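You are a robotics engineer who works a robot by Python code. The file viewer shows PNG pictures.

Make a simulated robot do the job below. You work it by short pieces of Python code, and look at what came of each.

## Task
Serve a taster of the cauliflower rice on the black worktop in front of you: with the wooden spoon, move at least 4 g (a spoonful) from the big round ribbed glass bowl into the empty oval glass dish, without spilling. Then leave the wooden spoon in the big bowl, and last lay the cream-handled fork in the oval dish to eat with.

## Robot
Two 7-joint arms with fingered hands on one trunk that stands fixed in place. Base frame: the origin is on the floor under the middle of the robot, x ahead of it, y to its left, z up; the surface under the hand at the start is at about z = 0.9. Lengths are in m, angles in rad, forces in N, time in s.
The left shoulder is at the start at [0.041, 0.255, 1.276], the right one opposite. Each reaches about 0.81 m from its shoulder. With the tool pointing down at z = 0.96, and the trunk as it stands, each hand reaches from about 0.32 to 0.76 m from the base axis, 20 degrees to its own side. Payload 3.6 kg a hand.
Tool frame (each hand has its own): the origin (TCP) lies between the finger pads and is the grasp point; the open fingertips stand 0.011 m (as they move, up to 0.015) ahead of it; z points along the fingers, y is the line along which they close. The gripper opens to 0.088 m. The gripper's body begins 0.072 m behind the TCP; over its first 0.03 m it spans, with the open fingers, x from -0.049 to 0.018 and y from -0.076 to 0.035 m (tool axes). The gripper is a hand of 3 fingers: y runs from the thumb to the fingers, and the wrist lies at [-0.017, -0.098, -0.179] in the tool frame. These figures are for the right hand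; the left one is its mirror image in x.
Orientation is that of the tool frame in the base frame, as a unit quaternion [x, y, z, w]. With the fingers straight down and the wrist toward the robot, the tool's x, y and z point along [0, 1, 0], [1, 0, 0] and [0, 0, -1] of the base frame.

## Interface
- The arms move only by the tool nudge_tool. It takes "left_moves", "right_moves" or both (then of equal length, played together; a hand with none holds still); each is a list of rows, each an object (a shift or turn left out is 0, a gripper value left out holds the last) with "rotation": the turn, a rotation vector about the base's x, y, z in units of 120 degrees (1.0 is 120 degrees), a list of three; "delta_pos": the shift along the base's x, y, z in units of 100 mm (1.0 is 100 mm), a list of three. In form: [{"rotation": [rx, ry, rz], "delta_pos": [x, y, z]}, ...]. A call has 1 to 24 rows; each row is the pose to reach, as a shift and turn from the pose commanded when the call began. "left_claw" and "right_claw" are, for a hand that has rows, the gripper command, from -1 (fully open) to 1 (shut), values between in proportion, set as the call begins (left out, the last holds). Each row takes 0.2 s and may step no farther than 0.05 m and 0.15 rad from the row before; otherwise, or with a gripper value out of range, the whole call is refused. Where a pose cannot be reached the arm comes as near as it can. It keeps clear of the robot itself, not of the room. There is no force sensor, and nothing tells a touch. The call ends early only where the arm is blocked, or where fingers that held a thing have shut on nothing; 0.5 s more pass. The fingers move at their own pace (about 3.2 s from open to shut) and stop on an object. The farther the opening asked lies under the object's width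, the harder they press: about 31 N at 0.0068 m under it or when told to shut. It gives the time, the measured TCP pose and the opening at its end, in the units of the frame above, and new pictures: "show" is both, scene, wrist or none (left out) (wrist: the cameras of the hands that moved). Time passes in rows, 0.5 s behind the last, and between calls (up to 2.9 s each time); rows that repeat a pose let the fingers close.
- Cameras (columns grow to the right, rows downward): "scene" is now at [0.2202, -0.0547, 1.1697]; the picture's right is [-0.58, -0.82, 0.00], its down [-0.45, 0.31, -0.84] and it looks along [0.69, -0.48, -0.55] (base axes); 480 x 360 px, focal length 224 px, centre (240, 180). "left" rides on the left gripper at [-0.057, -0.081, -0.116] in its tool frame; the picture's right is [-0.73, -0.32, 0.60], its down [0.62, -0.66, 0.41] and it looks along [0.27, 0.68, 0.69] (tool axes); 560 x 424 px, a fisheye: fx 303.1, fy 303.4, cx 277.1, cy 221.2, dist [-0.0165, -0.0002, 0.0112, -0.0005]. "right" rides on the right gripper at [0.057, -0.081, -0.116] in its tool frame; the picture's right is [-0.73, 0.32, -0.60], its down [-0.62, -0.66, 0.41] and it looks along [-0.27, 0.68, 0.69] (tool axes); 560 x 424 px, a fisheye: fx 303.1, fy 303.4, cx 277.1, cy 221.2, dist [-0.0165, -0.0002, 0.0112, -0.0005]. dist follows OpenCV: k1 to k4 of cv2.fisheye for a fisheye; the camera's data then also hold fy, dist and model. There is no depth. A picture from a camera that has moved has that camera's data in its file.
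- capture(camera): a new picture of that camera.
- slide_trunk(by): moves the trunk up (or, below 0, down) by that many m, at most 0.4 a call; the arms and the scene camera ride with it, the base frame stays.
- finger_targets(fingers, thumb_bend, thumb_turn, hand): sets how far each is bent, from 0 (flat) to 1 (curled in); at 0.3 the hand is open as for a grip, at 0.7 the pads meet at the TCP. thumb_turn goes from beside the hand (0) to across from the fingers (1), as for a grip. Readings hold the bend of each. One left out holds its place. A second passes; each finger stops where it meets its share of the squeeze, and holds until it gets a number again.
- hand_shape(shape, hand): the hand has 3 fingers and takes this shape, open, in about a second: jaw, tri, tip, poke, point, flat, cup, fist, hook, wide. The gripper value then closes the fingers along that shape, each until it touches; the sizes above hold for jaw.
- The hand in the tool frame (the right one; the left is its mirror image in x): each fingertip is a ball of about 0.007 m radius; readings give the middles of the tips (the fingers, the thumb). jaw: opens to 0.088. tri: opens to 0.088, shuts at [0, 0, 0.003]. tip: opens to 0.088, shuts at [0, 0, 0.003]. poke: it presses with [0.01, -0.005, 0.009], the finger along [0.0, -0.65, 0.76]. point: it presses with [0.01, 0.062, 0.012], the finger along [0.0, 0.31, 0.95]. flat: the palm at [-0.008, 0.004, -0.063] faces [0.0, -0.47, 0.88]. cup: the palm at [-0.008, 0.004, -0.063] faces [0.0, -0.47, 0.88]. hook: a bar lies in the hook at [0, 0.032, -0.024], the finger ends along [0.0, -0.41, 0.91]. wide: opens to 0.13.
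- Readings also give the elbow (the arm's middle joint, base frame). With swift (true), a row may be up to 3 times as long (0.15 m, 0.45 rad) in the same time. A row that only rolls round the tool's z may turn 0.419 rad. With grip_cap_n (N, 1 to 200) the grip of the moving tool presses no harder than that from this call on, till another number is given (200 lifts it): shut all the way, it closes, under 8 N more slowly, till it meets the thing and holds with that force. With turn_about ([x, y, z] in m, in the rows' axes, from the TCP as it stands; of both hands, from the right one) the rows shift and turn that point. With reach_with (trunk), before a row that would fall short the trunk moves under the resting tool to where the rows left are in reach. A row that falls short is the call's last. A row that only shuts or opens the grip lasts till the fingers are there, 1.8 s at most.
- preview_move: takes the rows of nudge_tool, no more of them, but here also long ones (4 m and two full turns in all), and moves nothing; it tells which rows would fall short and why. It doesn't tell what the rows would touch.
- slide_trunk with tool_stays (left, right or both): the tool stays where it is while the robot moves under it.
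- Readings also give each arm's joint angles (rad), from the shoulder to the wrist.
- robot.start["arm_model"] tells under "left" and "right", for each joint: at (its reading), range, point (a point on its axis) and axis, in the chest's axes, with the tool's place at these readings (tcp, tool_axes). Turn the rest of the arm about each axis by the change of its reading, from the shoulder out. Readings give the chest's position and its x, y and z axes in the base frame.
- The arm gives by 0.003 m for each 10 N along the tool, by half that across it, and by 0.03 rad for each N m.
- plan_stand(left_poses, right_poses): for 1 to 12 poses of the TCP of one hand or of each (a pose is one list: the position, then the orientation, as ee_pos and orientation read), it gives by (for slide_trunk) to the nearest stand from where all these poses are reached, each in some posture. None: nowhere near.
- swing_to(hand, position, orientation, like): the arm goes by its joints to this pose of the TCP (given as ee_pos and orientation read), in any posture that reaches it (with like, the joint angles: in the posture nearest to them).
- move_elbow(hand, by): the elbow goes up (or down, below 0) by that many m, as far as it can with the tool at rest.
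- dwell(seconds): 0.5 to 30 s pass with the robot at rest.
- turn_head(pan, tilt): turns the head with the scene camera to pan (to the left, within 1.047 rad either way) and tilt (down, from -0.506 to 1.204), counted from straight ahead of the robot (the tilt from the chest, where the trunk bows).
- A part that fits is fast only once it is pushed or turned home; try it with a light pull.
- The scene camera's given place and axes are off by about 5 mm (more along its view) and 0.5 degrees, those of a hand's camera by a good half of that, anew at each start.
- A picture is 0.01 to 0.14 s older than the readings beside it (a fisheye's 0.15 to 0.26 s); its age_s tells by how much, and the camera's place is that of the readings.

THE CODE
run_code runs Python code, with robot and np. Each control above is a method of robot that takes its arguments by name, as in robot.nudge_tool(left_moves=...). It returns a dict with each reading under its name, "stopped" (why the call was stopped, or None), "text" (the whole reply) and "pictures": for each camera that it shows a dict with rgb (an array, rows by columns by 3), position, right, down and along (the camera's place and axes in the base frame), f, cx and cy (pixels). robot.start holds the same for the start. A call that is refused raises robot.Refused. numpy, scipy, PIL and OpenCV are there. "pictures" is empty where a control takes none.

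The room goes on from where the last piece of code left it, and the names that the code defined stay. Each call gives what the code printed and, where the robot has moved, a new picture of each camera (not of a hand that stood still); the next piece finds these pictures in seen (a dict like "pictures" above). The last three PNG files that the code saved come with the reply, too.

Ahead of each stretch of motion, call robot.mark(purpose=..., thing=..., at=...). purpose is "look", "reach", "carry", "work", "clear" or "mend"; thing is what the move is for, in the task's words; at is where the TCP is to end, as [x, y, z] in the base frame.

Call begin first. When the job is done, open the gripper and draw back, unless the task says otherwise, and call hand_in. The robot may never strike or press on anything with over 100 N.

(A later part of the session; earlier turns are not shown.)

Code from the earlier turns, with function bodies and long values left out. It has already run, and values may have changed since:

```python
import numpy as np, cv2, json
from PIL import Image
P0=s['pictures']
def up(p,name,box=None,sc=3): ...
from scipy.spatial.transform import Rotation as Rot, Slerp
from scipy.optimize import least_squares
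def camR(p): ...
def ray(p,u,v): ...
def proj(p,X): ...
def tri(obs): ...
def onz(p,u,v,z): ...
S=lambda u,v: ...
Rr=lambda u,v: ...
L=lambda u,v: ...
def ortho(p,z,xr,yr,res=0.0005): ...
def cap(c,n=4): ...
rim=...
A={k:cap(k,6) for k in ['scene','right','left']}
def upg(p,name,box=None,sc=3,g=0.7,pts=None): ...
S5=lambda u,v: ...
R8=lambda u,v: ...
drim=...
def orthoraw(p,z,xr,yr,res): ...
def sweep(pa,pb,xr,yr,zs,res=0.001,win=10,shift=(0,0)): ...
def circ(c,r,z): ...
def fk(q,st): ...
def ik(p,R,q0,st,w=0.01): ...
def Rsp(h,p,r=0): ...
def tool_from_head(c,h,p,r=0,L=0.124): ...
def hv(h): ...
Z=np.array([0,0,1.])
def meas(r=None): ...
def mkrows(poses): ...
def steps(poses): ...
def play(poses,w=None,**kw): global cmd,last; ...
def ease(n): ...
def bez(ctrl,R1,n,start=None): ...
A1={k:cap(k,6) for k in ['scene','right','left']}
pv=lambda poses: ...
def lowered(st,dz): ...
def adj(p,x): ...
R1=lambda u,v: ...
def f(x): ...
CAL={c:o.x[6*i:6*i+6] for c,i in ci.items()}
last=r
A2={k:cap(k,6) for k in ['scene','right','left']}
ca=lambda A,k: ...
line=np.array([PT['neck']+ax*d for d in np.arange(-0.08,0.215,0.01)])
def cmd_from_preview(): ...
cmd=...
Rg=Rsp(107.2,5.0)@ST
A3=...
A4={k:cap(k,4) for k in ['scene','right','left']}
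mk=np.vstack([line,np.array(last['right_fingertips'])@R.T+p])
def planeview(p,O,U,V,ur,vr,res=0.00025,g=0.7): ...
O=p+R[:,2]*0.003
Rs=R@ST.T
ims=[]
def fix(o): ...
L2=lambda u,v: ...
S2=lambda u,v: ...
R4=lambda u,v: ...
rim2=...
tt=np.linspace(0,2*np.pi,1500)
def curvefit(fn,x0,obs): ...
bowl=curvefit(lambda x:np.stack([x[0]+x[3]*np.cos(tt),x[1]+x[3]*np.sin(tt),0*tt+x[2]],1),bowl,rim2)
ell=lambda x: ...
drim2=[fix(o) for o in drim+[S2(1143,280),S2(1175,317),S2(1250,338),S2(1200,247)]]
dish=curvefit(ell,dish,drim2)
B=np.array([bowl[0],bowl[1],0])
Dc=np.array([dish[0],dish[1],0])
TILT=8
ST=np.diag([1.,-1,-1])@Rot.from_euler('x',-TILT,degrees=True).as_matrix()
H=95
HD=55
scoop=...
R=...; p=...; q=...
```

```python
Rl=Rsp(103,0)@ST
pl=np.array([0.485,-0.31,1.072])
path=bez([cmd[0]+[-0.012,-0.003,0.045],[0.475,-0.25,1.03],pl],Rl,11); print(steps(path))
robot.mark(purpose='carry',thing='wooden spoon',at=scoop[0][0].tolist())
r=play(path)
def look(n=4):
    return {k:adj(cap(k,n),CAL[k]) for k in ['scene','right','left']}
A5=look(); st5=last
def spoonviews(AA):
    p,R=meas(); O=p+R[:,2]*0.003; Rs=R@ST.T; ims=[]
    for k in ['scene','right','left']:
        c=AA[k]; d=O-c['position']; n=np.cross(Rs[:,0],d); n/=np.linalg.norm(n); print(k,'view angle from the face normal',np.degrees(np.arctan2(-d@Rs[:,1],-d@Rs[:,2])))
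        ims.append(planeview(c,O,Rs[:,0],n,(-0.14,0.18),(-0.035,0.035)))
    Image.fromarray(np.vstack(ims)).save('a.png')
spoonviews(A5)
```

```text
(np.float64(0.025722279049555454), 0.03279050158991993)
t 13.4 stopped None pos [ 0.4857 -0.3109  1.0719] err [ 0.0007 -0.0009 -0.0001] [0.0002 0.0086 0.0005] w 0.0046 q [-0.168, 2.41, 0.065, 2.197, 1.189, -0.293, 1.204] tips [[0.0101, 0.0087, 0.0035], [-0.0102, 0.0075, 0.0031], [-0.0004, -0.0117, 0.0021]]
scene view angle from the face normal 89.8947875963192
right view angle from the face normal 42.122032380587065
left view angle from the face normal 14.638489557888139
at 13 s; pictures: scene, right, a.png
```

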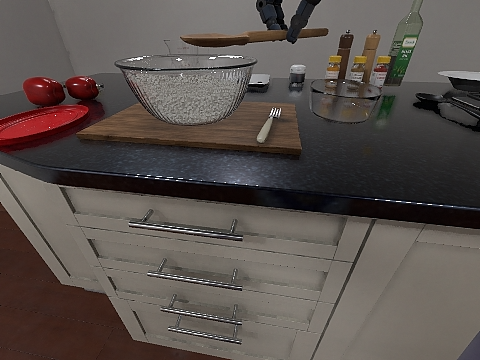

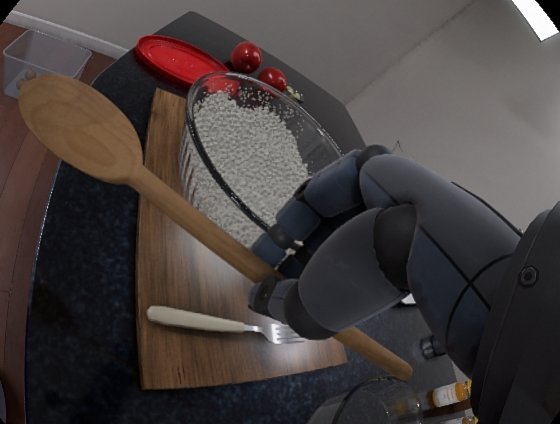

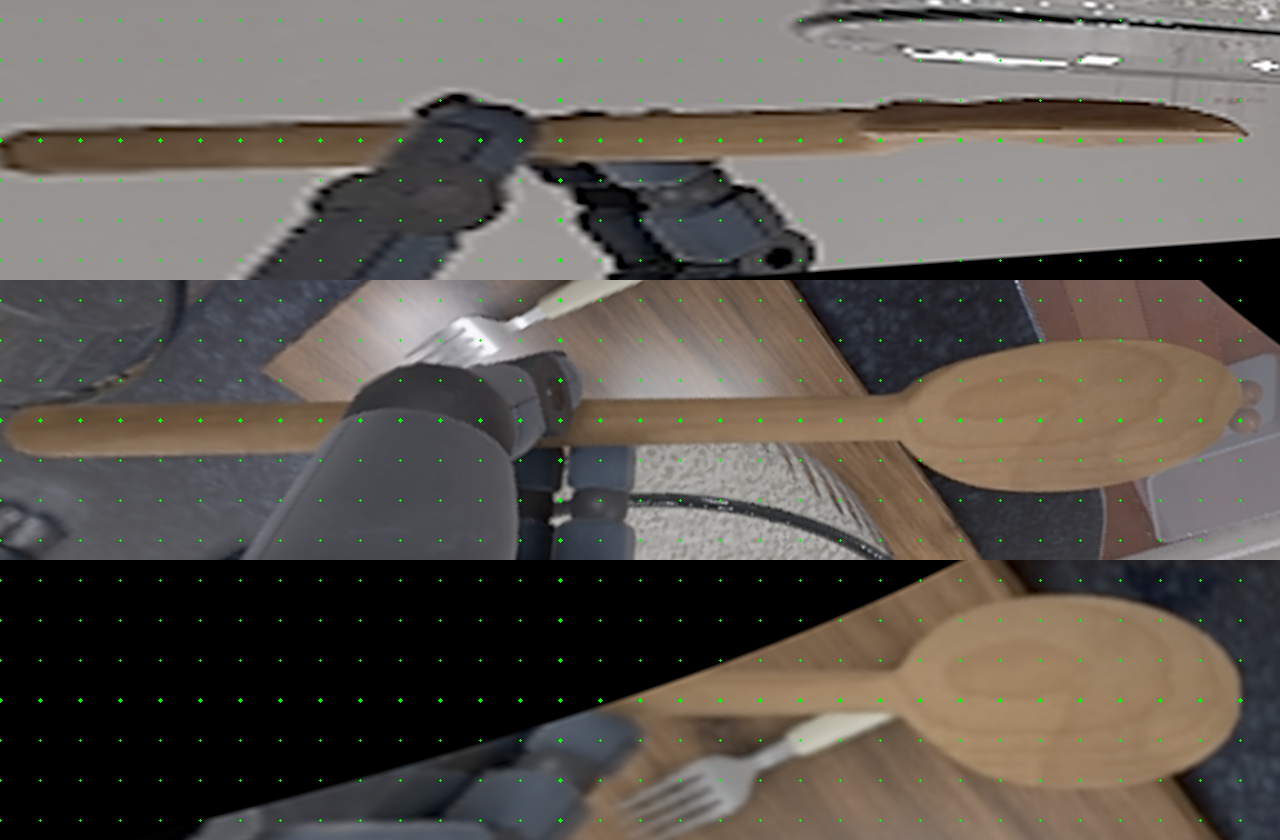

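```python
TILT=4.5; ST=np.diag([1.,-1,-1])@Rot.from_euler('x',-TILT,degrees=True).as_matrix()
def tool_from(c,h,p,r=0,L=0.171):
    Rs=Rsp(h,p,r);Rt=Rs@ST
    return np.array(c,float)-Rs@np.array([L,0.002,-0.001])-Rt[:,2]*0.003,Rt
def spt(pose,L=0.171):
    p,R=pose; return p+R[:,2]*0.003+R@ST.T@np.array([L,0.002,-0.001])
H=92
pe,Re=tool_from(B-0.045*hv(H)+1.022*Z,H,38)
path=bez([[0.53,-0.42,1.13],pe+[-0.03,-0.02,0.05],pe],Re,13); print(steps(path))
for q in path:
    T=spt(q);print(q[0],T,np.linalg.norm(T[:2]-B[:2]))
txt=robot.preview_move(right_moves=mkrows(path))['text']; print(txt)
```

```text
(np.float64(0.03756538377521408), 0.08034016308849018)
[ 0.4874 -0.3155  1.0749] [ 0.448  -0.1491  1.0689] 0.2695528940106959
[ 0.4947 -0.3301  1.083 ] [ 0.457  -0.1637  1.0717] 0.25557724770038626
[ 0.508  -0.3506  1.0949] [ 0.4728 -0.1844  1.0757] 0.23356037112551245
[ 0.5279 -0.3735  1.1091] [ 0.4957 -0.2081  1.0797] 0.204722770896182
[ 0.5537 -0.3956  1.1236] [ 0.5252 -0.2319  1.0828] 0.17096231718428237
[ 0.5835 -0.4144  1.1365] [ 0.5589 -0.2537  1.0834] 0.13511433088480904
[ 0.6144 -0.4285  1.1459] [ 0.5937 -0.2718  1.0805] 0.1008858733325649
[ 0.6431 -0.4374  1.1505] [ 0.6262 -0.2856  1.0735] 0.07249240446926401
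[ 0.6668 -0.4414  1.15  ] [ 0.6533 -0.295   1.0626] 0.053789414146415714
[ 0.684  -0.4417  1.1454] [ 0.6735 -0.3006  1.0493] 0.04574868422767378
[ 0.6948 -0.4399  1.1388] [ 0.6864 -0.3033  1.0361] 0.04433944814383093
[ 0.7002 -0.4377  1.1329] [ 0.6933 -0.3044  1.0259] 0.04475283966498115
[ 0.7018 -0.4367  1.1304] [ 0.6954 -0.3046  1.022 ] 0.04500000000000003
every row is in reach
right fingertips at the last pose, as now bent (base frame): [[0.71, -0.43, 1.122], [0.71, -0.446, 1.135], [0.69, -0.439, 1.128]]
at 13 s; pictures: scene
```

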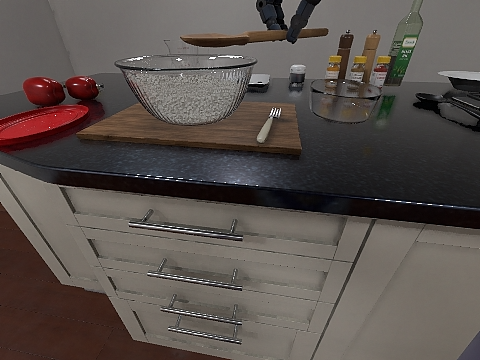

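```python
robot.mark(purpose='carry',thing='wooden spoon',at=pe.tolist())
r=play(path)
A6=look(); st6=last
spoonviews(A6)
zs=np.arange(0.95,1.03,0.001)
for pa,pb in [(A6['right'],A5['right']),(A6['right'],A5['left'])]:
    C=sweep(pa,pb,(0.62,0.78),(-0.34,-0.16),zs,win=8)
    print(np.round(zs[C.argmax(0)][10::20,10::20],3)); print(np.round(C.max(0)[10::20,10::20],2))
upg(A6['scene'],'b.png',(100,10,300,140),6)
```

```text
t 16.4 stopped None pos [ 0.7015 -0.4361  1.1291] err [-0.0003  0.0006 -0.0013] [0.0032 0.0056 0.0006] w 0.0046 q [-0.909, 2.55, 0.791, 1.129, 1.281, -0.916, 0.398] tips [[0.0101, 0.0087, 0.0035], [-0.0102, 0.0075, 0.0031], [-0.0004, -0.0117, 0.0021]]
scene view angle from the face normal 66.39349990212028
right view angle from the face normal 38.65730411200093
left view angle from the face normal 40.8159245906202
code5:10: RuntimeWarning: invalid value encountered in divide
  C.append(gf(a*b,win)/np.sqrt(gf(a*a,win)*gf(b*b,win)))
[[0.95  0.979 1.015 0.963 0.954 1.011 1.01  1.017 0.971]
 [0.95  0.981 1.021 0.95  1.019 1.019 0.957 0.959 0.998]
 [0.95  0.981 1.025 0.952 1.025 1.025 0.97  0.966 1.02 ]
 [0.95  0.981 1.025 0.956 1.03  1.03  0.973 1.019 0.989]
 [0.95  0.981 1.025 0.979 1.005 1.022 1.024 1.003 0.99 ]
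 [0.95  0.95  0.95  0.984 1.01  1.023 0.997 1.004 1.012]
 [0.95  0.95  0.95  0.95  0.95  1.015 1.004 1.03  1.014]
 [0.95  0.95  0.95  0.95  0.95  0.95  0.95  0.95  0.95 ]]
[[ nan  nan  nan 0.21 0.3  0.31 0.09 0.06 0.34]
 [ nan  nan  nan 0.18 0.25 0.35 0.38 0.35 0.24]
 [ nan  nan  nan 0.07 0.2  0.35 0.27 0.43 0.3 ]
 [ nan  nan  nan 0.03 0.17 0.27 0.16 0.4  0.39]
 [ nan  nan  nan 0.01 0.07 0.31 0.13 0.28 0.36]
 [ nan  nan  nan 0.   0.01 0.06 0.01 0.2  0.14]
 [ nan  nan  nan  nan  nan 0.   0.01 0.16 0.14]
 [ nan  nan  nan  nan  nan  nan  nan  nan  nan]]
[[0.95  0.979 1.015 0.951 1.006 1.021 0.973 0.96  0.965]
 [0.95  0.981 1.021 0.953 0.975 0.978 0.95  0.962 0.97 ]
 [0.95  0.981 1.025 0.967 0.959 1.023 0.95  0.95  1.01 ]
 [0.95  0.981 1.025 0.989 0.961 0.963 1.028 0.979 1.011]
 [0.95  0.981 1.025 0.963 1.018 1.017 1.029 0.991 0.965]
 [0.95  0.95  0.95  1.024 1.007 1.018 1.03  1.022 1.004]
 [0.95  0.95  0.95  0.95  0.95  1.024 1.028 1.005 1.03 ]
 [0.95  0.95  0.95  0.95  0.95  0.95  0.95  0.95  0.95 ]]
[[ nan  nan  nan 0.15 0.24 0.34 0.14 0.35 0.31]
 [ nan  nan  nan 0.2  0.16 0.27 0.17 0.1  0.21]
 [ nan  nan  nan 0.13 0.11 0.17 0.23 0.25 0.36]
 [ nan  nan  nan 0.05 0.23 0.23 0.17 0.21 0.3 ]
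 [ nan  nan  nan 0.01 0.11 0.28 0.17 0.27 0.37]
 [ nan  nan  nan 0.   0.01 0.04 0.13 0.11 0.26]
 [ nan  nan  nan  nan  nan 0.   0.   0.01 0.15]
 [ nan  nan  nan  nan  nan  nan  nan  nan  nan]]
at 16 s; pictures: scene, right, a.png, b.png
```

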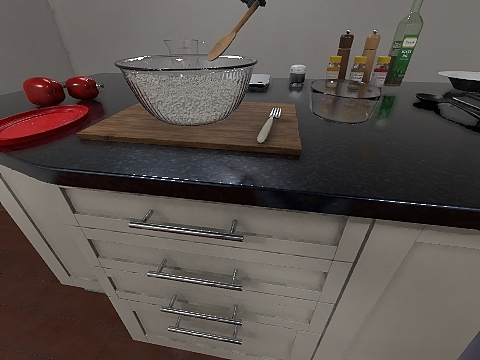

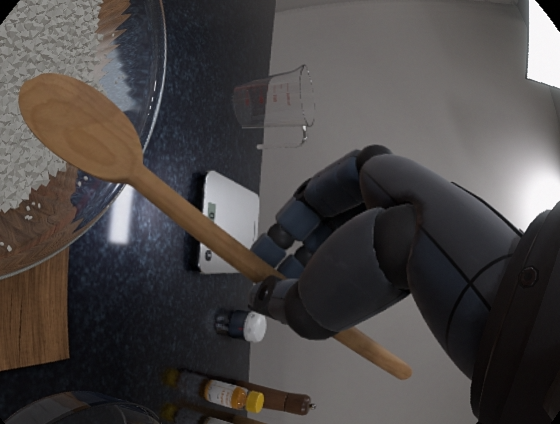

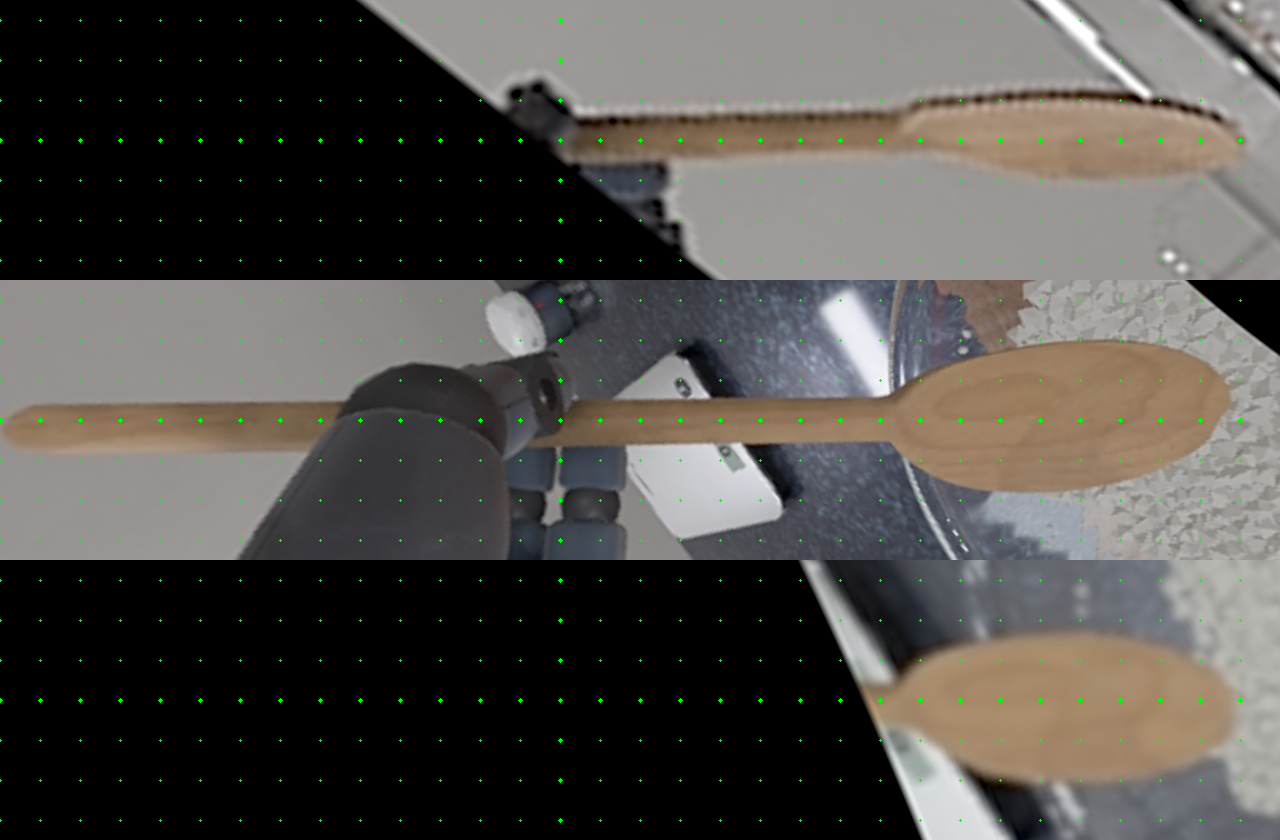

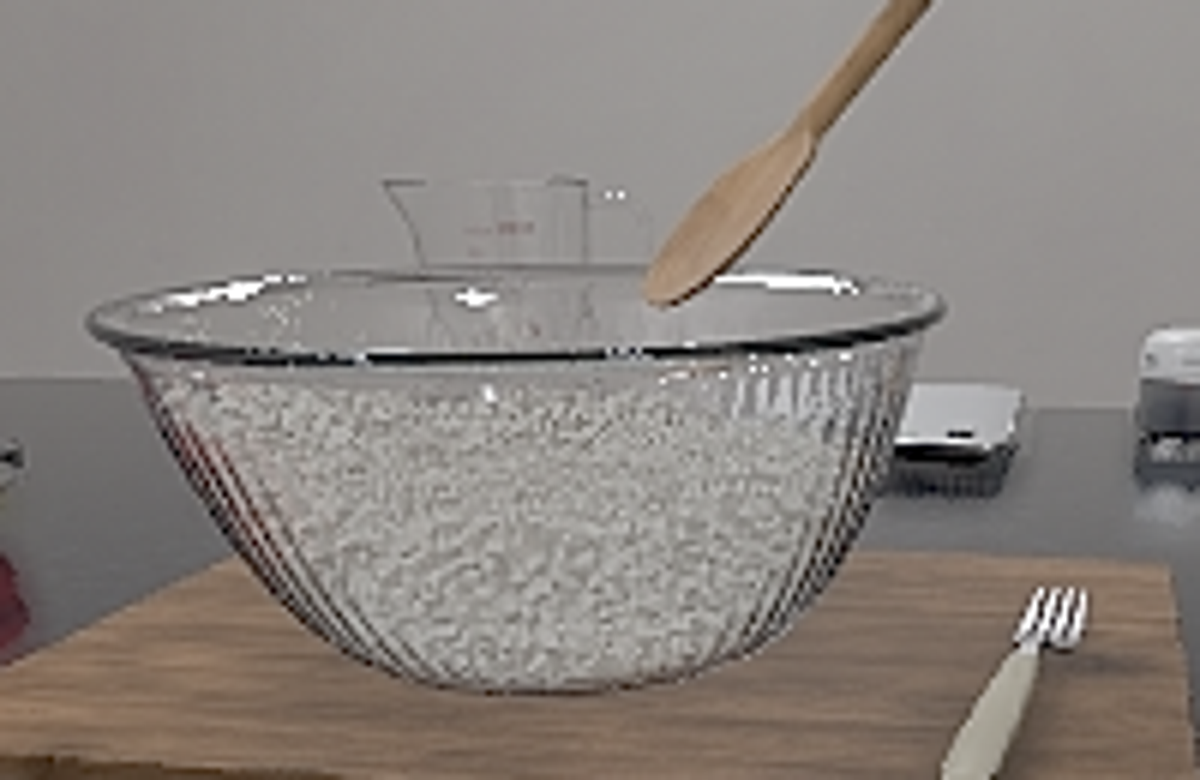

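```python
zs=np.arange(0.95,1.03,0.001)
for pa,pb in [(ca(A,'left'),ca(A2,'left')),(ca(A,'right'),A5['right']),(A5['left'],A5['right'])]:
    res=[]
    for sx in [-1.5,-0.75,0,0.75,1.5]:
        C=sweep(pa,pb,(0.62,0.78),(-0.36,-0.16),zs,win=10,shift=(sx,0)); res.append((np.nanmean(C.max(0)),sx,C))
    m,sx,C=max(res,key=lambda a:a[0]); print(m,sx)
    print(np.round(zs[C.argmax(0)][10::20,10::20],3)); print(np.round(C.max(0)[10::20,10::20],2))
```

```text
0.5838918 0
[[1.001 0.999 0.999 0.987 0.986 0.984 0.975 0.983 0.986 0.982]
 [0.987 0.984 0.985 0.984 0.989 0.987 0.984 0.984 0.979 0.975]
 [0.992 0.988 0.991 0.99  0.994 0.993 0.989 0.982 0.976 0.976]
 [1.025 0.995 0.996 0.992 0.991 0.987 0.981 0.978 0.978 0.975]
 [1.002 1.    0.997 0.988 0.979 0.978 0.977 0.978 0.977 0.976]
 [0.997 0.99  0.985 0.98  0.98  0.981 0.98  0.979 0.978 0.976]
 [0.997 0.988 0.976 0.969 0.98  0.984 0.977 0.97  0.973 0.977]
 [1.03  1.021 0.984 0.977 0.981 0.978 0.977 0.973 0.971 0.974]]
[[0.55 0.63 0.62 0.54 0.62 0.59 0.53 0.7  0.79 0.84]
 [0.42 0.49 0.45 0.52 0.6  0.39 0.26 0.42 0.57 0.79]
 [0.19 0.22 0.41 0.6  0.72 0.57 0.47 0.55 0.71 0.76]
 [0.14 0.39 0.55 0.66 0.69 0.63 0.56 0.62 0.7  0.71]
 [0.63 0.74 0.63 0.71 0.69 0.71 0.73 0.64 0.65 0.77]
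 [0.72 0.72 0.63 0.67 0.68 0.71 0.74 0.68 0.72 0.74]
 [0.35 0.55 0.45 0.5  0.49 0.64 0.67 0.6  0.65 0.77]
 [0.14 0.16 0.4  0.55 0.71 0.75 0.57 0.32 0.67 0.88]]
0.34530857 1.5
[[0.984 0.99  0.978 0.98  0.983 1.009 0.961 1.026 0.951 0.996]
 [0.986 1.02  0.981 0.981 0.986 1.012 0.967 1.005 1.01  0.982]
 [0.952 1.007 0.986 0.986 0.988 0.992 0.978 0.95  0.984 1.011]
 [0.995 0.994 0.99  0.984 0.978 0.974 0.976 0.954 0.983 1.014]
 [0.997 0.983 0.981 0.982 0.974 0.973 0.976 0.955 0.95  0.95 ]
 [0.987 0.983 0.972 0.967 0.973 0.975 0.976 1.003 0.95  0.96 ]
 [0.976 0.973 0.969 0.971 0.974 0.978 0.98  0.982 0.958 1.03 ]
 [0.966 0.973 1.002 0.976 0.978 0.981 0.978 1.03  0.971 1.03 ]]
[[0.69 0.42 0.48 0.37 0.32 0.25 0.28 0.24 0.23 0.14]
 [0.42 0.27 0.3  0.33 0.32 0.22 0.2  0.23 0.3  0.27]
 [0.35 0.18 0.33 0.4  0.52 0.42 0.23 0.11 0.21 0.33]
 [0.53 0.46 0.4  0.51 0.42 0.48 0.32 0.06 0.15 0.32]
 [0.59 0.49 0.54 0.53 0.51 0.62 0.41 0.1  0.2  0.32]
 [0.57 0.58 0.54 0.47 0.48 0.46 0.26 0.17 0.29 0.46]
 [0.29 0.38 0.29 0.29 0.42 0.43 0.21 0.12 0.43 0.34]
 [0.28 0.22 0.09 0.21 0.42 0.4  0.22 0.17 0.38 0.3 ]]
0.24260384 -0.75
[[0.986 0.956 1.026 0.951 1.003 0.979 1.    1.028 1.028 0.984]
 [0.957 1.025 1.027 0.975 0.992 0.993 1.    1.021 0.978 0.984]
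 [0.98  0.968 1.028 0.965 0.991 0.993 1.023 1.014 0.988 0.984]
 [0.971 1.029 0.952 0.988 0.988 0.99  0.975 0.989 0.958 1.017]
 [1.005 0.998 0.951 0.987 0.978 0.977 0.975 0.99  0.987 1.005]
 [1.006 0.986 1.022 0.969 0.973 1.03  0.977 0.993 1.01  1.006]
 [1.005 0.975 1.022 1.002 1.001 0.976 1.024 1.012 1.01  1.01 ]
 [0.976 0.978 1.028 1.006 0.979 0.978 0.975 1.015 0.996 0.994]]
[[0.41 0.37 0.25 0.27 0.31 0.36 0.25 0.23 0.33 0.24]
 [0.19 0.16 0.38 0.2  0.25 0.33 0.28 0.16 0.2  0.22]
 [0.22 0.21 0.2  0.22 0.38 0.31 0.21 0.2  0.13 0.21]
 [0.26 0.15 0.24 0.28 0.23 0.32 0.25 0.14 0.17 0.19]
 [0.26 0.21 0.28 0.34 0.19 0.28 0.3  0.14 0.12 0.27]
 [0.21 0.28 0.24 0.18 0.27 0.24 0.16 0.11 0.13 0.36]
 [0.23 0.32 0.18 0.2  0.22 0.22 0.15 0.09 0.17 0.15]
 [0.28 0.5  0.28 0.14 0.41 0.35 0.29 0.12 0.28 0.22]]
at 16 s; pictures: none, as the robot has not moved
```

```python
from scipy.interpolate import PchipInterpolator, CubicSpline
def keypath(keys,n,fn,wts=None,ez=True):
    K=np.array(keys,float); w=np.array(wts) if wts is not None else np.ones(K.shape[1])
    d=np.r_[0,np.cumsum(np.linalg.norm(np.diff(K,axis=0)*w,axis=1))]; sp=PchipInterpolator(d/d[-1],K)
    return [fn(*sp(u)) for u in (ease(n) if ez else np.arange(1,n+1)/n)]
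inb=lambda u,z,p,v=0: tool_from(B+u*hv(H)+v*hv(H-90)+z*Z,H,p)
pin=keypath([(-0.045,1.022,38,0),(-0.018,0.982,38,0.003),(0.008,0.966,34,0.004),(0.04,0.958,28.5,0.004),(0.068,0.958,24.5,0.004)],16,inb,[1,1,0.001,1])
pout=keypath([(0.068,0.958,24.5,0.004),(0.077,0.975,19,0.004),(0.076,1.0,12.5,0.004),(0.068,1.03,4.5,0.003),(0.05,1.052,0,0)],16,inb,[1,1,0.001,1])
for q in pin+pout:
    X=np.array([spt(q,L) for L in np.arange(-0.13,0.17,0.002)]); rr=np.linalg.norm(X[:,:2]-B[:2],axis=1)
    print(q[0],spt(q),'rim gap %.4f'%(np.hypot(rr-0.131,X[:,2]-1.0257).min()-0.006-0.005))
txt=robot.preview_move(right_moves=mkrows(pin+pout[1::2]))['text']; print(txt,steps(pin))
if txt.startswith('every'):
    robot.mark(purpose='work',thing='cauliflower rice in the big glass bowl',at=pin[-1][0].tolist())
    r=play(pin); A7=look(); spoonviews(A7); upg(A7['left'],'b.png',(320,0,540,180),5,g=1.0,pts=circ(bowl,bowl[3],bowl[2]))
```

```text
[ 0.7019 -0.4361  1.1288] [ 0.6955 -0.304   1.0204] rim gap 0.0382
[ 0.7022 -0.4342  1.1244] [ 0.6958 -0.3021  1.016 ] rim gap 0.0358
[ 0.7026 -0.431   1.1178] [ 0.6962 -0.2988  1.0094] rim gap 0.0327
[ 0.703  -0.4262  1.1099] [ 0.6967 -0.2941  1.0015] rim gap 0.0293
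[ 0.7035 -0.4199  1.1013] [ 0.6971 -0.2878  0.9929] rim gap 0.0264
[ 0.7038 -0.4122  1.0929] [ 0.6974 -0.28    0.9844] rim gap 0.0245
[ 0.7041 -0.4039  1.0837] [ 0.6976 -0.2707  0.9765] rim gap 0.0227
[ 0.7043 -0.3962  1.0719] [ 0.6977 -0.2593  0.9695] rim gap 0.0192
[ 0.7041 -0.388   1.0618] [ 0.6974 -0.2475  0.9645] rim gap 0.0164
[ 0.7038 -0.3794  1.0525] [ 0.697  -0.2354  0.9605] rim gap 0.0136
[ 0.7035 -0.371   1.0451] [ 0.6966 -0.2238  0.9582] rim gap 0.0114
[ 0.7032 -0.363   1.0407] [ 0.6963 -0.2134  0.958 ] rim gap 0.0109
[ 0.703  -0.3559  1.0373] [ 0.6959 -0.2045  0.958 ] rim gap 0.0106
[ 0.7028 -0.3503  1.0347] [ 0.6957 -0.1976  0.958 ] rim gap 0.0102
[ 0.7027 -0.3466  1.0331] [ 0.6955 -0.1931  0.958 ] rim gap 0.0100
[ 0.7026 -0.3453  1.0325] [ 0.6955 -0.1915  0.958 ] rim gap 0.0099
[ 0.7026 -0.3449  1.0326] [ 0.6955 -0.1907  0.959 ] rim gap 0.0099
[ 0.7026 -0.3439  1.0328] [ 0.6954 -0.1885  0.9617] rim gap 0.0098
[ 0.7025 -0.3426  1.0331] [ 0.6953 -0.1854  0.9661] rim gap 0.0096
[ 0.7025 -0.3422  1.0339] [ 0.6952 -0.1829  0.972 ] rim gap 0.0091
[ 0.7026 -0.344   1.0354] [ 0.6952 -0.1826  0.9794] rim gap 0.0084
[ 0.7027 -0.3464  1.0377] [ 0.6952 -0.1828  0.9882] rim gap 0.0083
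[ 0.7027 -0.3488  1.0403] [ 0.6952 -0.1834  0.9977] rim gap 0.0087
[ 0.7028 -0.3517  1.0425] [ 0.6952 -0.1844  1.0073] rim gap 0.0086
[ 0.7026 -0.3554  1.0442] [ 0.695  -0.1868  1.0169] rim gap 0.0082
[ 0.7024 -0.3595  1.0462] [ 0.6947 -0.1898  1.0258] rim gap 0.0084
[ 0.702  -0.3635  1.0485] [ 0.6943 -0.1932  1.0334] rim gap 0.0095
[ 0.7015 -0.3681  1.0508] [ 0.6938 -0.1976  1.0399] rim gap 0.0110
[ 0.7009 -0.3728  1.0528] [ 0.6932 -0.2021  1.045 ] rim gap 0.0125
[ 0.7003 -0.3768  1.0545] [ 0.6926 -0.206   1.0488] rim gap 0.0139
[ 0.7    -0.3795  1.0556] [ 0.6923 -0.2087  1.0512] rim gap 0.0149
[ 0.6999 -0.3805  1.056 ] [ 0.6921 -0.2096  1.052 ] rim gap 0.0153
every row is in reach
right fingertips at the last pose, as now bent (base frame): [[0.707, -0.37, 1.053], [0.708, -0.39, 1.053], [0.688, -0.381, 1.053]] (np.float64(0.014096640168184842), 0.0371167160496985)
t 20.1 stopped None pos [ 0.7032 -0.3453  1.0319] err [ 0.0006 -0.     -0.0006] [-0.0007  0.0046  0.005 ] w 0.0046 q [-1.159, 2.55, 1.045, 1.213, 1.136, -0.942, 0.663] tips [[0.0101, 0.0087, 0.0035], [-0.0102, 0.0075, 0.0031], [-0.0004, -0.0117, 0.0021]]
scene view angle from the face normal 70.1832025604808
right view angle from the face normal 38.51556903270629
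left view angle from the face normal 41.21266812773966
at 21 s; pictures: scene, right, a.png, b.png
```

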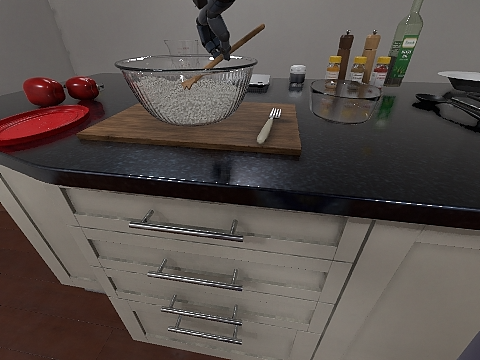

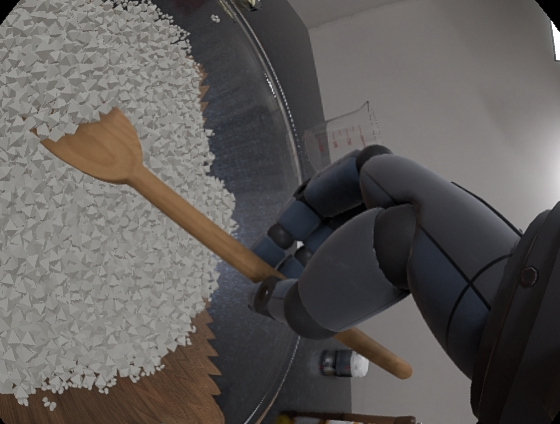

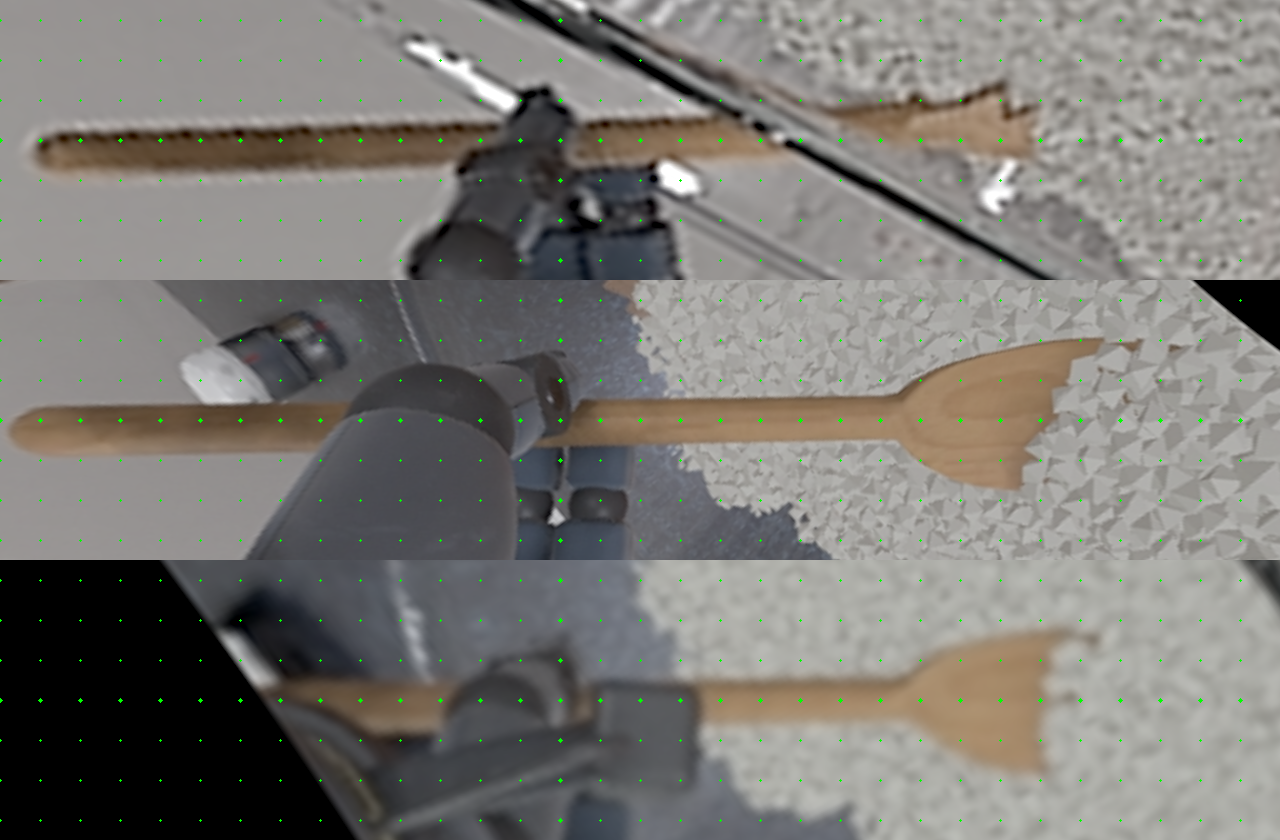

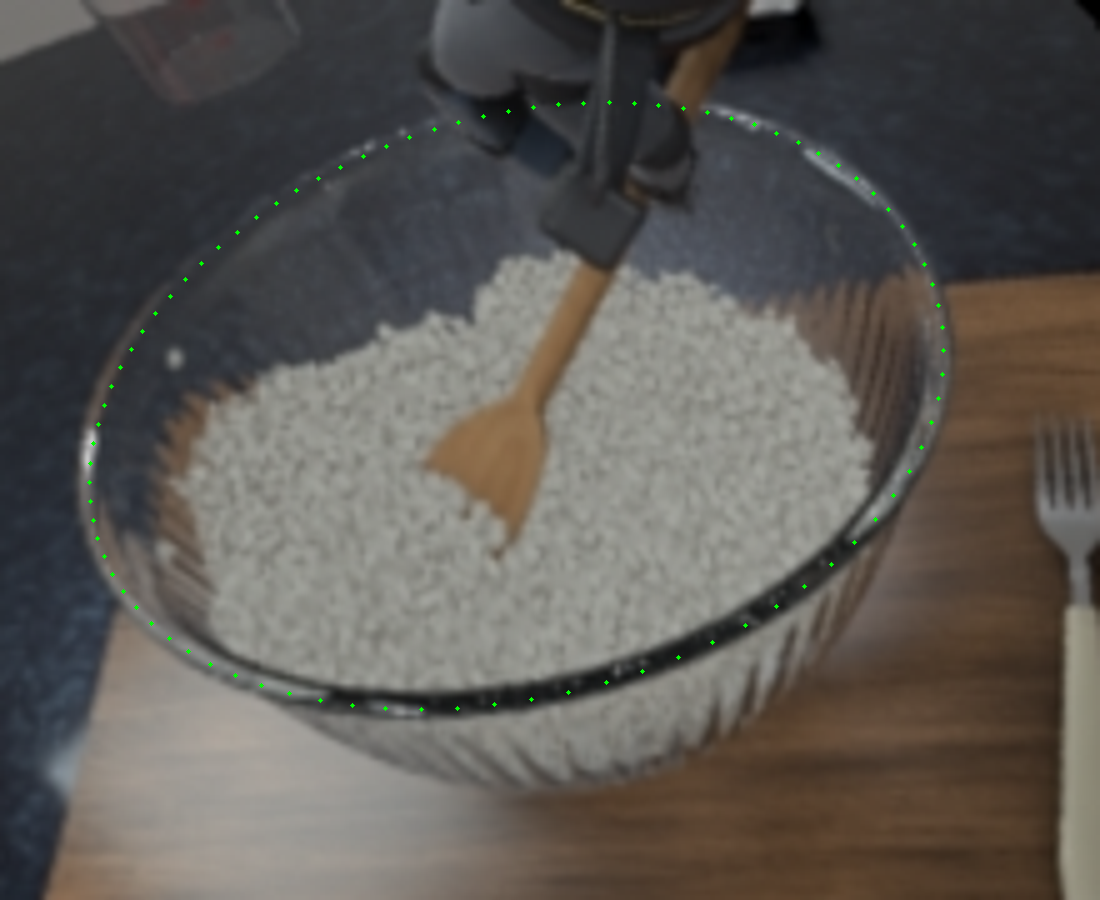

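```python
pout=keypath([(0.068,0.958,24.5,0.004),(0.079,0.956,23.3,0.005),(0.087,0.972,18.7,0.005),(0.084,1.0,11.8,0.004),(0.072,1.03,4.2,0.003),(0.05,1.055,-1,0)],20,inb,[1,1,0.001,1])
txt=robot.preview_move(right_moves=mkrows(pout))['text']; print(txt,steps(pout))
if txt.startswith('every'):
    robot.mark(purpose='work',thing='cauliflower rice in the big glass bowl',at=pout[-1][0].tolist())
    r=play(pout); A8=look(); spoonviews(A8); upg(A8['right'],'b.png',(0,20,200,220),5,g=1.0); upg(A8['scene'],'c.png',(140,20,240,80),10)
```

```text
right hand would fall short: row 4 (row 4: joint 1, 2 at its end (1 is at the shoulder); short by 0.005 m and 0.017 rad; another posture of the arm reaches the last pose; with reach_with the robot looks for a place from which the rows are in reach)
right fingertips at the last pose, as now bent (base frame): [[0.707, -0.37, 1.054], [0.708, -0.39, 1.053], [0.688, -0.381, 1.053]] (np.float64(0.0051444186373104375), 0.03989830929847815)
at 23 s; pictures: scene
```

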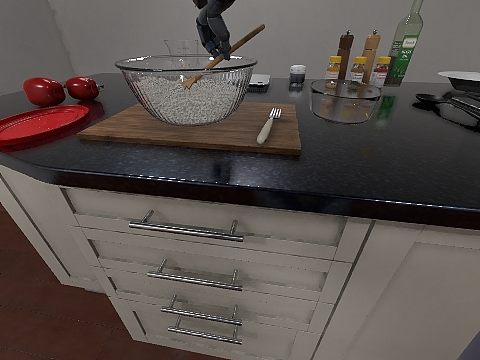

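```python
cands={}
for name,keys in {'a':[(0.068,0.958,24.5,0.004),(0.078,0.958,23.0,-0.002),(0.086,0.973,18.6,-0.003),(0.083,1.0,11.8,-0.002),(0.071,1.03,4.2,-0.001),(0.05,1.055,-1,0)],
 'b':[(0.068,0.958,24.5,0.004),(0.075,0.961,22.8,0.0),(0.082,0.975,18.6,-0.002),(0.08,1.0,12,-0.002),(0.07,1.03,4.2,-0.001),(0.05,1.055,-1,0)]}.items():
    cands[name]=keypath(keys,20,inb,[1,1,0.001,1]); pv(cands[name])
```

```text
every row is in reach
right fingertips at the last pose, as now bent (base frame): [[0.707, -0.37, 1.054], [0.708, -0.39, 1.053], [0.688, -0.381, 1.053]]
every row is in reach
right fingertips at the last pose, as now bent (base frame): [[0.707, -0.37, 1.054], [0.708, -0.39, 1.053], [0.688, -0.381, 1.053]]
at 26 s; pictures: scene
```

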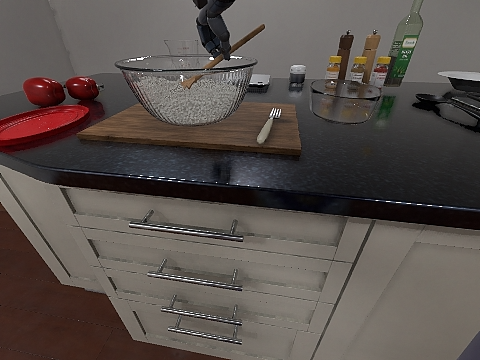

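```python
pout=cands['a']
robot.mark(purpose='work',thing='cauliflower rice in the big glass bowl',at=pout[-1][0].tolist())
r=play(pout); A8=look(); spoonviews(A8); upg(A8['right'],'b.png',(0,20,200,220),5,g=1.0); upg(A8['scene'],'c.png',(140,20,240,80),10)
```

```text
t 31.0 stopped None pos [ 0.7006 -0.3808  1.0569] err [ 0.0007 -0.0003  0.0009] [-0.0007  0.0004  0.0068] w 0.0046 q [-1.138, 2.395, 1.082, 1.073, 1.717, -0.75, 0.305] tips [[0.0101, 0.0087, 0.0035], [-0.0102, 0.0075, 0.0031], [-0.0004, -0.0117, 0.0021]]
scene view angle from the face normal 88.34216255850902
right view angle from the face normal 39.35977119782589
left view angle from the face normal 52.06028434201951
at 31 s; pictures: scene, right, a.png, b.png, c.png
```

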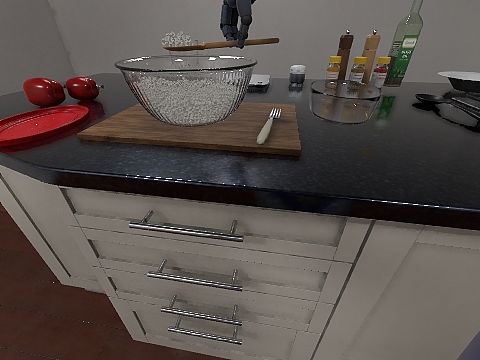

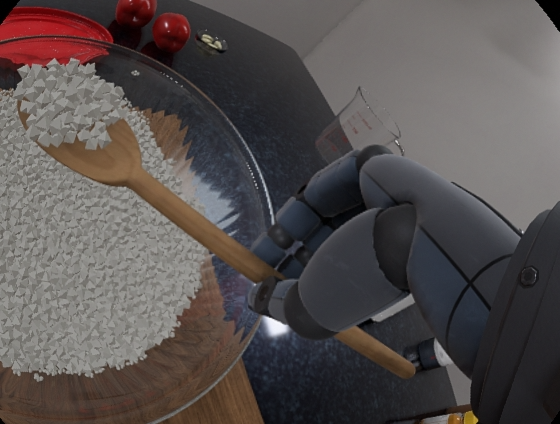

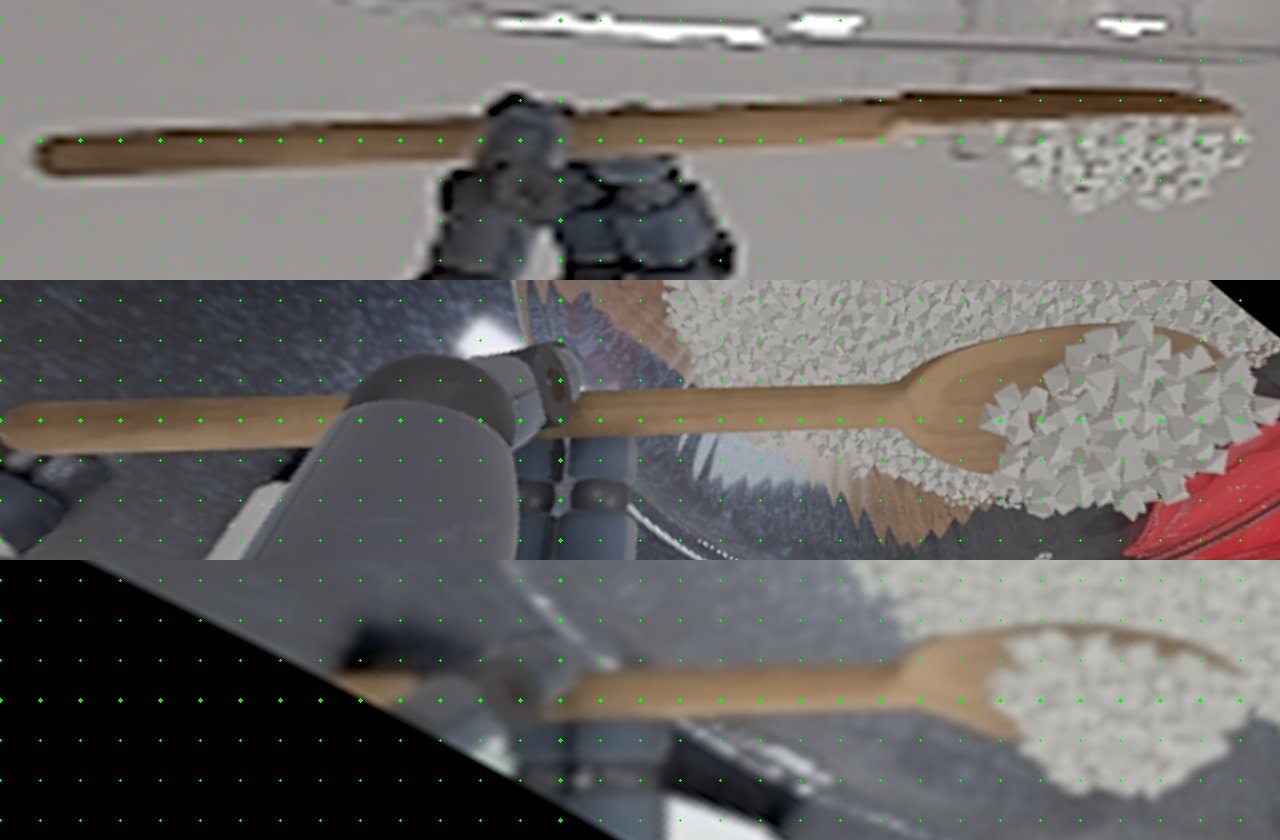

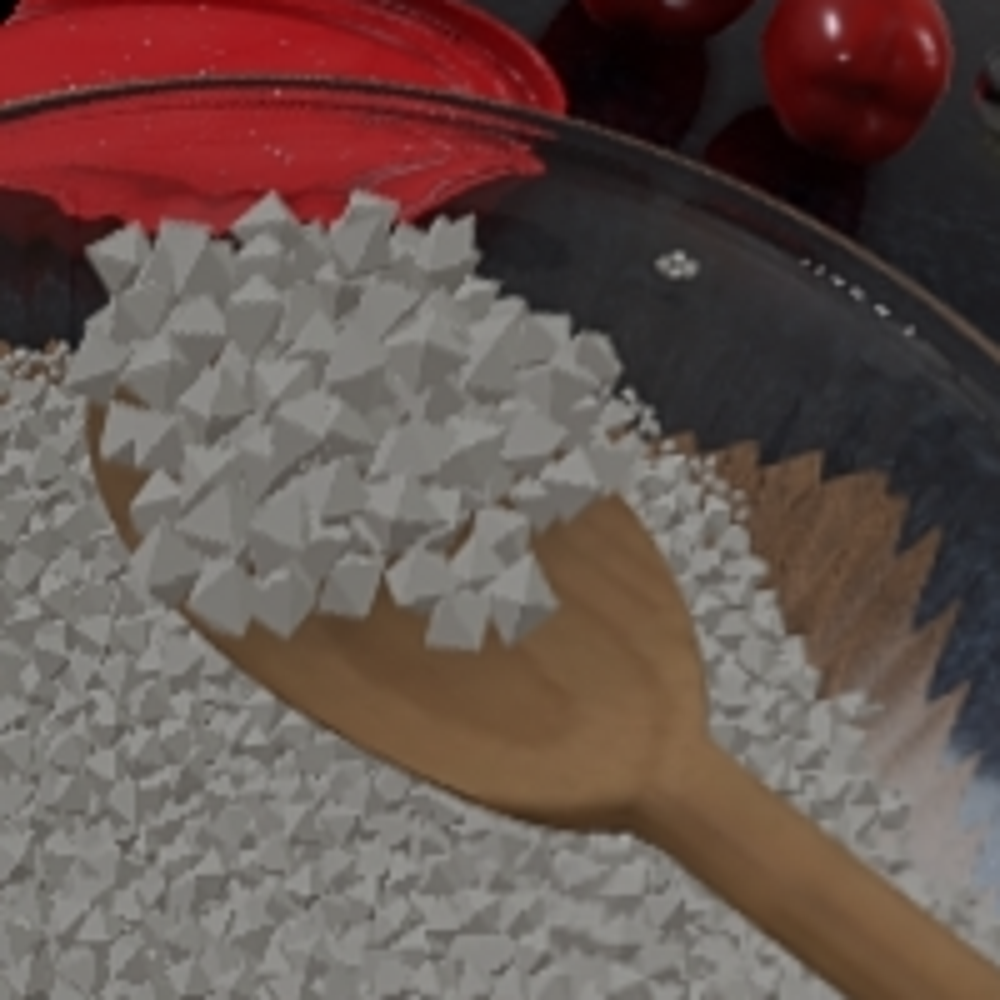

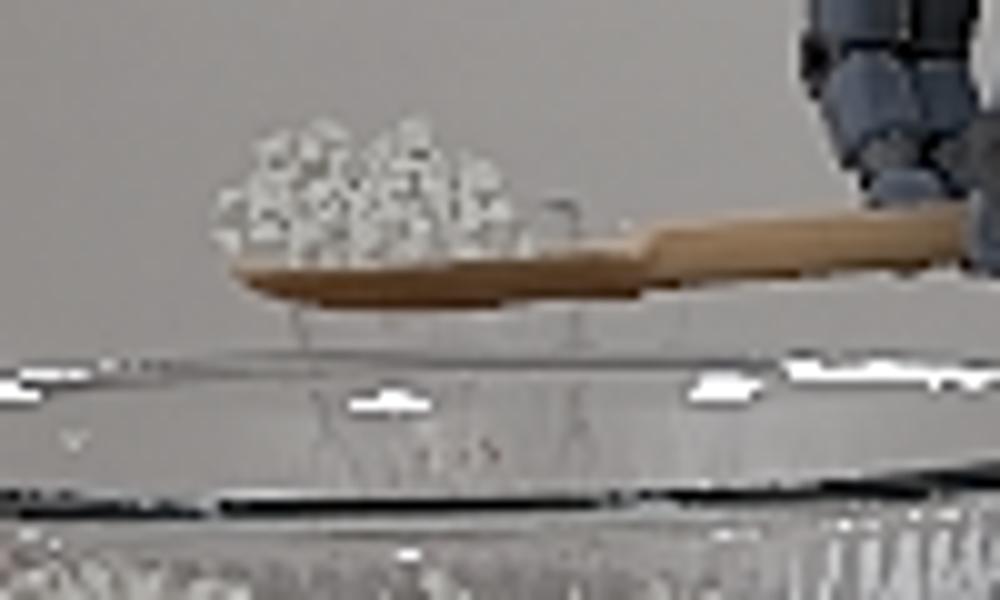

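```python
cs=ca(A,'scene')
for n,uv in {'jar1':(966,345),'jar2':(1030,350),'jar3':(1093,352),'ladle':(1230,400),'ladle2':(1420,520),'bottle':(1145,330)}.items(): print(n,onz(cs,uv[0]/3,uv[1]/3,0.9))
HD=60
c0=spt(cmd,0.135); c1=Dc-0.012*hv(HD)+1.005*Z
carry=[]
n=24
for i in range(1,n+1):
    tau=i/n; u=tau*tau*(3-2*tau)
    c=c0+(c1-c0)*u; w=np.clip((u-0.42)/0.58,0,1); c[2]=c0[2]+0.005*min(1,tau*3)+(c1[2]-c0[2]-0.005)*w*w*(3-2*w)
    carry.append(tool_from(c,H+(HD-H)*u,-1-3.5*min(1,tau*4),0,L=0.135))
for q in carry:
    X=np.array([spt(q,L) for L in np.arange(-0.13,0.172,0.002)]); rr=np.linalg.norm(X[:,:2]-B[:2],axis=1)
    print(q[0],spt(q,0.135),'rim gap %.4f'%(np.hypot(np.maximum(0,abs(rr-0.131)-0.02),X[:,2]-1.0257).min()-0.012-0.005))
pv(carry); print(steps(carry))
q=np.array(last['right_joint angles'])
for p,R in carry[::2]:
    q,e=ik(p,R,q,last,w=0.05);print(q)
```

```text
jar1 [ 0.7344 -0.8099  0.9   ]
jar2 [ 0.6741 -0.8586  0.9   ]
jar3 [ 0.6233 -0.9157  0.9   ]
ladle [ 0.4512 -0.8801  0.9   ]
ladle2 [ 0.259  -0.7331  0.9   ]
bottle [ 0.6342 -1.0646  0.9   ]
[ 0.6987 -0.3823  1.0553] [ 0.6926 -0.2474  1.055 ] rim gap 0.0078
[ 0.6954 -0.3874  1.0545] [ 0.6904 -0.2525  1.0556] rim gap 0.0069
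[ 0.69   -0.3956  1.0538] [ 0.6868 -0.2606  1.0562] rim gap 0.0063
[ 0.6829 -0.4065  1.053 ] [ 0.682  -0.2714  1.0569] rim gap 0.0061
[ 0.6742 -0.4197  1.0523] [ 0.6762 -0.2847  1.0575] rim gap 0.0062
[ 0.6641 -0.4349  1.0515] [ 0.6694 -0.3001  1.0581] rim gap 0.0069
[ 0.6528 -0.4519  1.0521] [ 0.6619 -0.3173  1.0587] rim gap 0.0090
[ 0.6406 -0.4703  1.0528] [ 0.6536 -0.336   1.0594] rim gap 0.0113
[ 0.6275 -0.4898  1.0528] [ 0.6449 -0.356   1.0594] rim gap 0.0131
[ 0.6139 -0.5099  1.0528] [ 0.6357 -0.3768  1.0594] rim gap 0.0149
[ 0.5999 -0.5306  1.0526] [ 0.6263 -0.3982  1.0592] rim gap 0.0167
[ 0.5858 -0.5513  1.0499] [ 0.6167 -0.42    1.0566] rim gap 0.0159
[ 0.5717 -0.5719  1.0445] [ 0.6071 -0.4417  1.0512] rim gap 0.0156
[ 0.5578 -0.5921  1.0373] [ 0.5977 -0.4632  1.0439] rim gap 0.0278
[ 0.5444 -0.6115  1.0293] [ 0.5886 -0.484   1.0359] rim gap 0.0465
[ 0.5315 -0.63    1.0213] [ 0.5798 -0.504   1.0279] rim gap 0.0670
[ 0.5196 -0.6472  1.014 ] [ 0.5716 -0.5227  1.0207] rim gap 0.0873
[ 0.5086 -0.6629  1.0081] [ 0.564  -0.5399  1.0147] rim gap 0.1063
[ 0.4988 -0.6769  1.0037] [ 0.5572 -0.5553  1.0103] rim gap 0.1234
[ 0.4904 -0.6889  1.0008] [ 0.5514 -0.5686  1.0074] rim gap 0.1382
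[ 0.4835 -0.6987  0.9992] [ 0.5466 -0.5794  1.0059] rim gap 0.1501
[ 0.4784 -0.7059  0.9986] [ 0.5431 -0.5875  1.0052] rim gap 0.1591
[ 0.4752 -0.7105  0.9984] [ 0.5408 -0.5926  1.005 ] rim gap 0.1647
[ 0.4741 -0.7121  0.9984] [ 0.54   -0.5944  1.005 ] rim gap 0.1666
every row is in reach
right fingertips at the last pose, as now bent (base frame): [[0.486, -0.707, 0.997], [0.476, -0.725, 0.995], [0.464, -0.706, 0.995]]
(np.float64(0.025542802399257), 0.03482578275970166)
[-1.1248  2.4038  1.0337  1.0563  1.7761 -0.7254  0.2869]
[-1.0911  2.3678  0.9786  1.0917  1.8103 -0.6994  0.2937]
[-1.0408  2.3011  0.9147  1.1526  1.8209 -0.6752  0.3168]
[-0.9721  2.2168  0.8439  1.2221  1.8018 -0.6627  0.3504]
[-0.891   2.1222  0.7738  1.2847  1.7576 -0.668   0.3839]
[-0.808   2.0199  0.7153  1.328   1.7056 -0.6904  0.4018]
[-0.7398  1.9152  0.6667  1.3504  1.6476 -0.7096  0.4066]
[-0.6921  1.8159  0.6291  1.35    1.5932 -0.7182  0.3979]
[-0.6574  1.7318  0.605   1.3284  1.5543 -0.7241  0.3742]
[-0.628   1.6683  0.5932  1.2946  1.5321 -0.7342  0.3417]
[-0.6014  1.6264  0.5898  1.261   1.5204 -0.7493  0.3106]
[-0.581   1.6056  0.5872  1.2398  1.5149 -0.7616  0.2913]
at 31 s; pictures: scene
```

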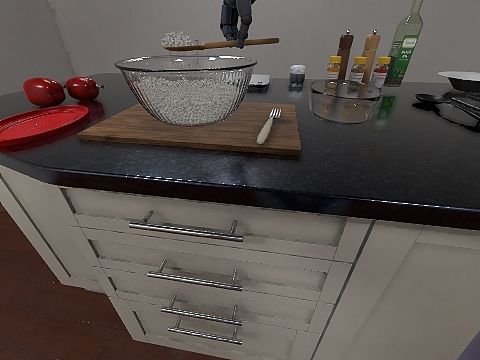

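```python
carry=[]
for i in range(1,n+1):
    tau=i/n; u=tau*tau*(3-2*tau); k=min(1,tau*3.5); k=k*k*(3-2*k)
    c=c0+(c1-c0)*u; w=np.clip((u-0.42)/0.58,0,1); c[2]=c0[2]+0.011*k+(c1[2]-c0[2]-0.011)*w*w*(3-2*w)
    carry.append(tool_from(c,H+(HD-H)*u,-1-3.5*k,0,L=0.135))
txt=robot.preview_move(right_moves=mkrows(carry))['text']; print(txt)
if txt.startswith('every'):
    robot.mark(purpose='carry',thing='spoonful of cauliflower rice to the oval glass dish',at=carry[-1][0].tolist())
    r=play(carry); A9=look(); spoonviews(A9); upg(A9['right'],'b.png',(0,0,400,330),3,g=0.8,pts=np.vstack([ell(dish)[::20],Dc+0.905*Z])); upg(A9['scene'],'c.png',(220,20,440,170),6)
```

```text
every row is in reach
right fingertips at the last pose, as now bent (base frame): [[0.486, -0.707, 0.997], [0.476, -0.725, 0.995], [0.464, -0.706, 0.995]]
t 37.0 stopped None pos [ 0.4747 -0.7129  0.9986] err [ 0.0006 -0.0008  0.0002] [-0.0001  0.0014  0.0024] w 0.0043 q [-0.585, 1.583, 0.63, 1.257, 1.484, -0.789, 0.295] tips [[0.0101, 0.0087, 0.0035], [-0.0102, 0.0075, 0.0031], [-0.0004, -0.0117, 0.0021]]
scene view angle from the face normal 85.73376805373529
right view angle from the face normal 39.34570479573748
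left view angle from the face normal 56.40033706171225
at 37 s; pictures: scene, right, a.png, b.png, c.png
```

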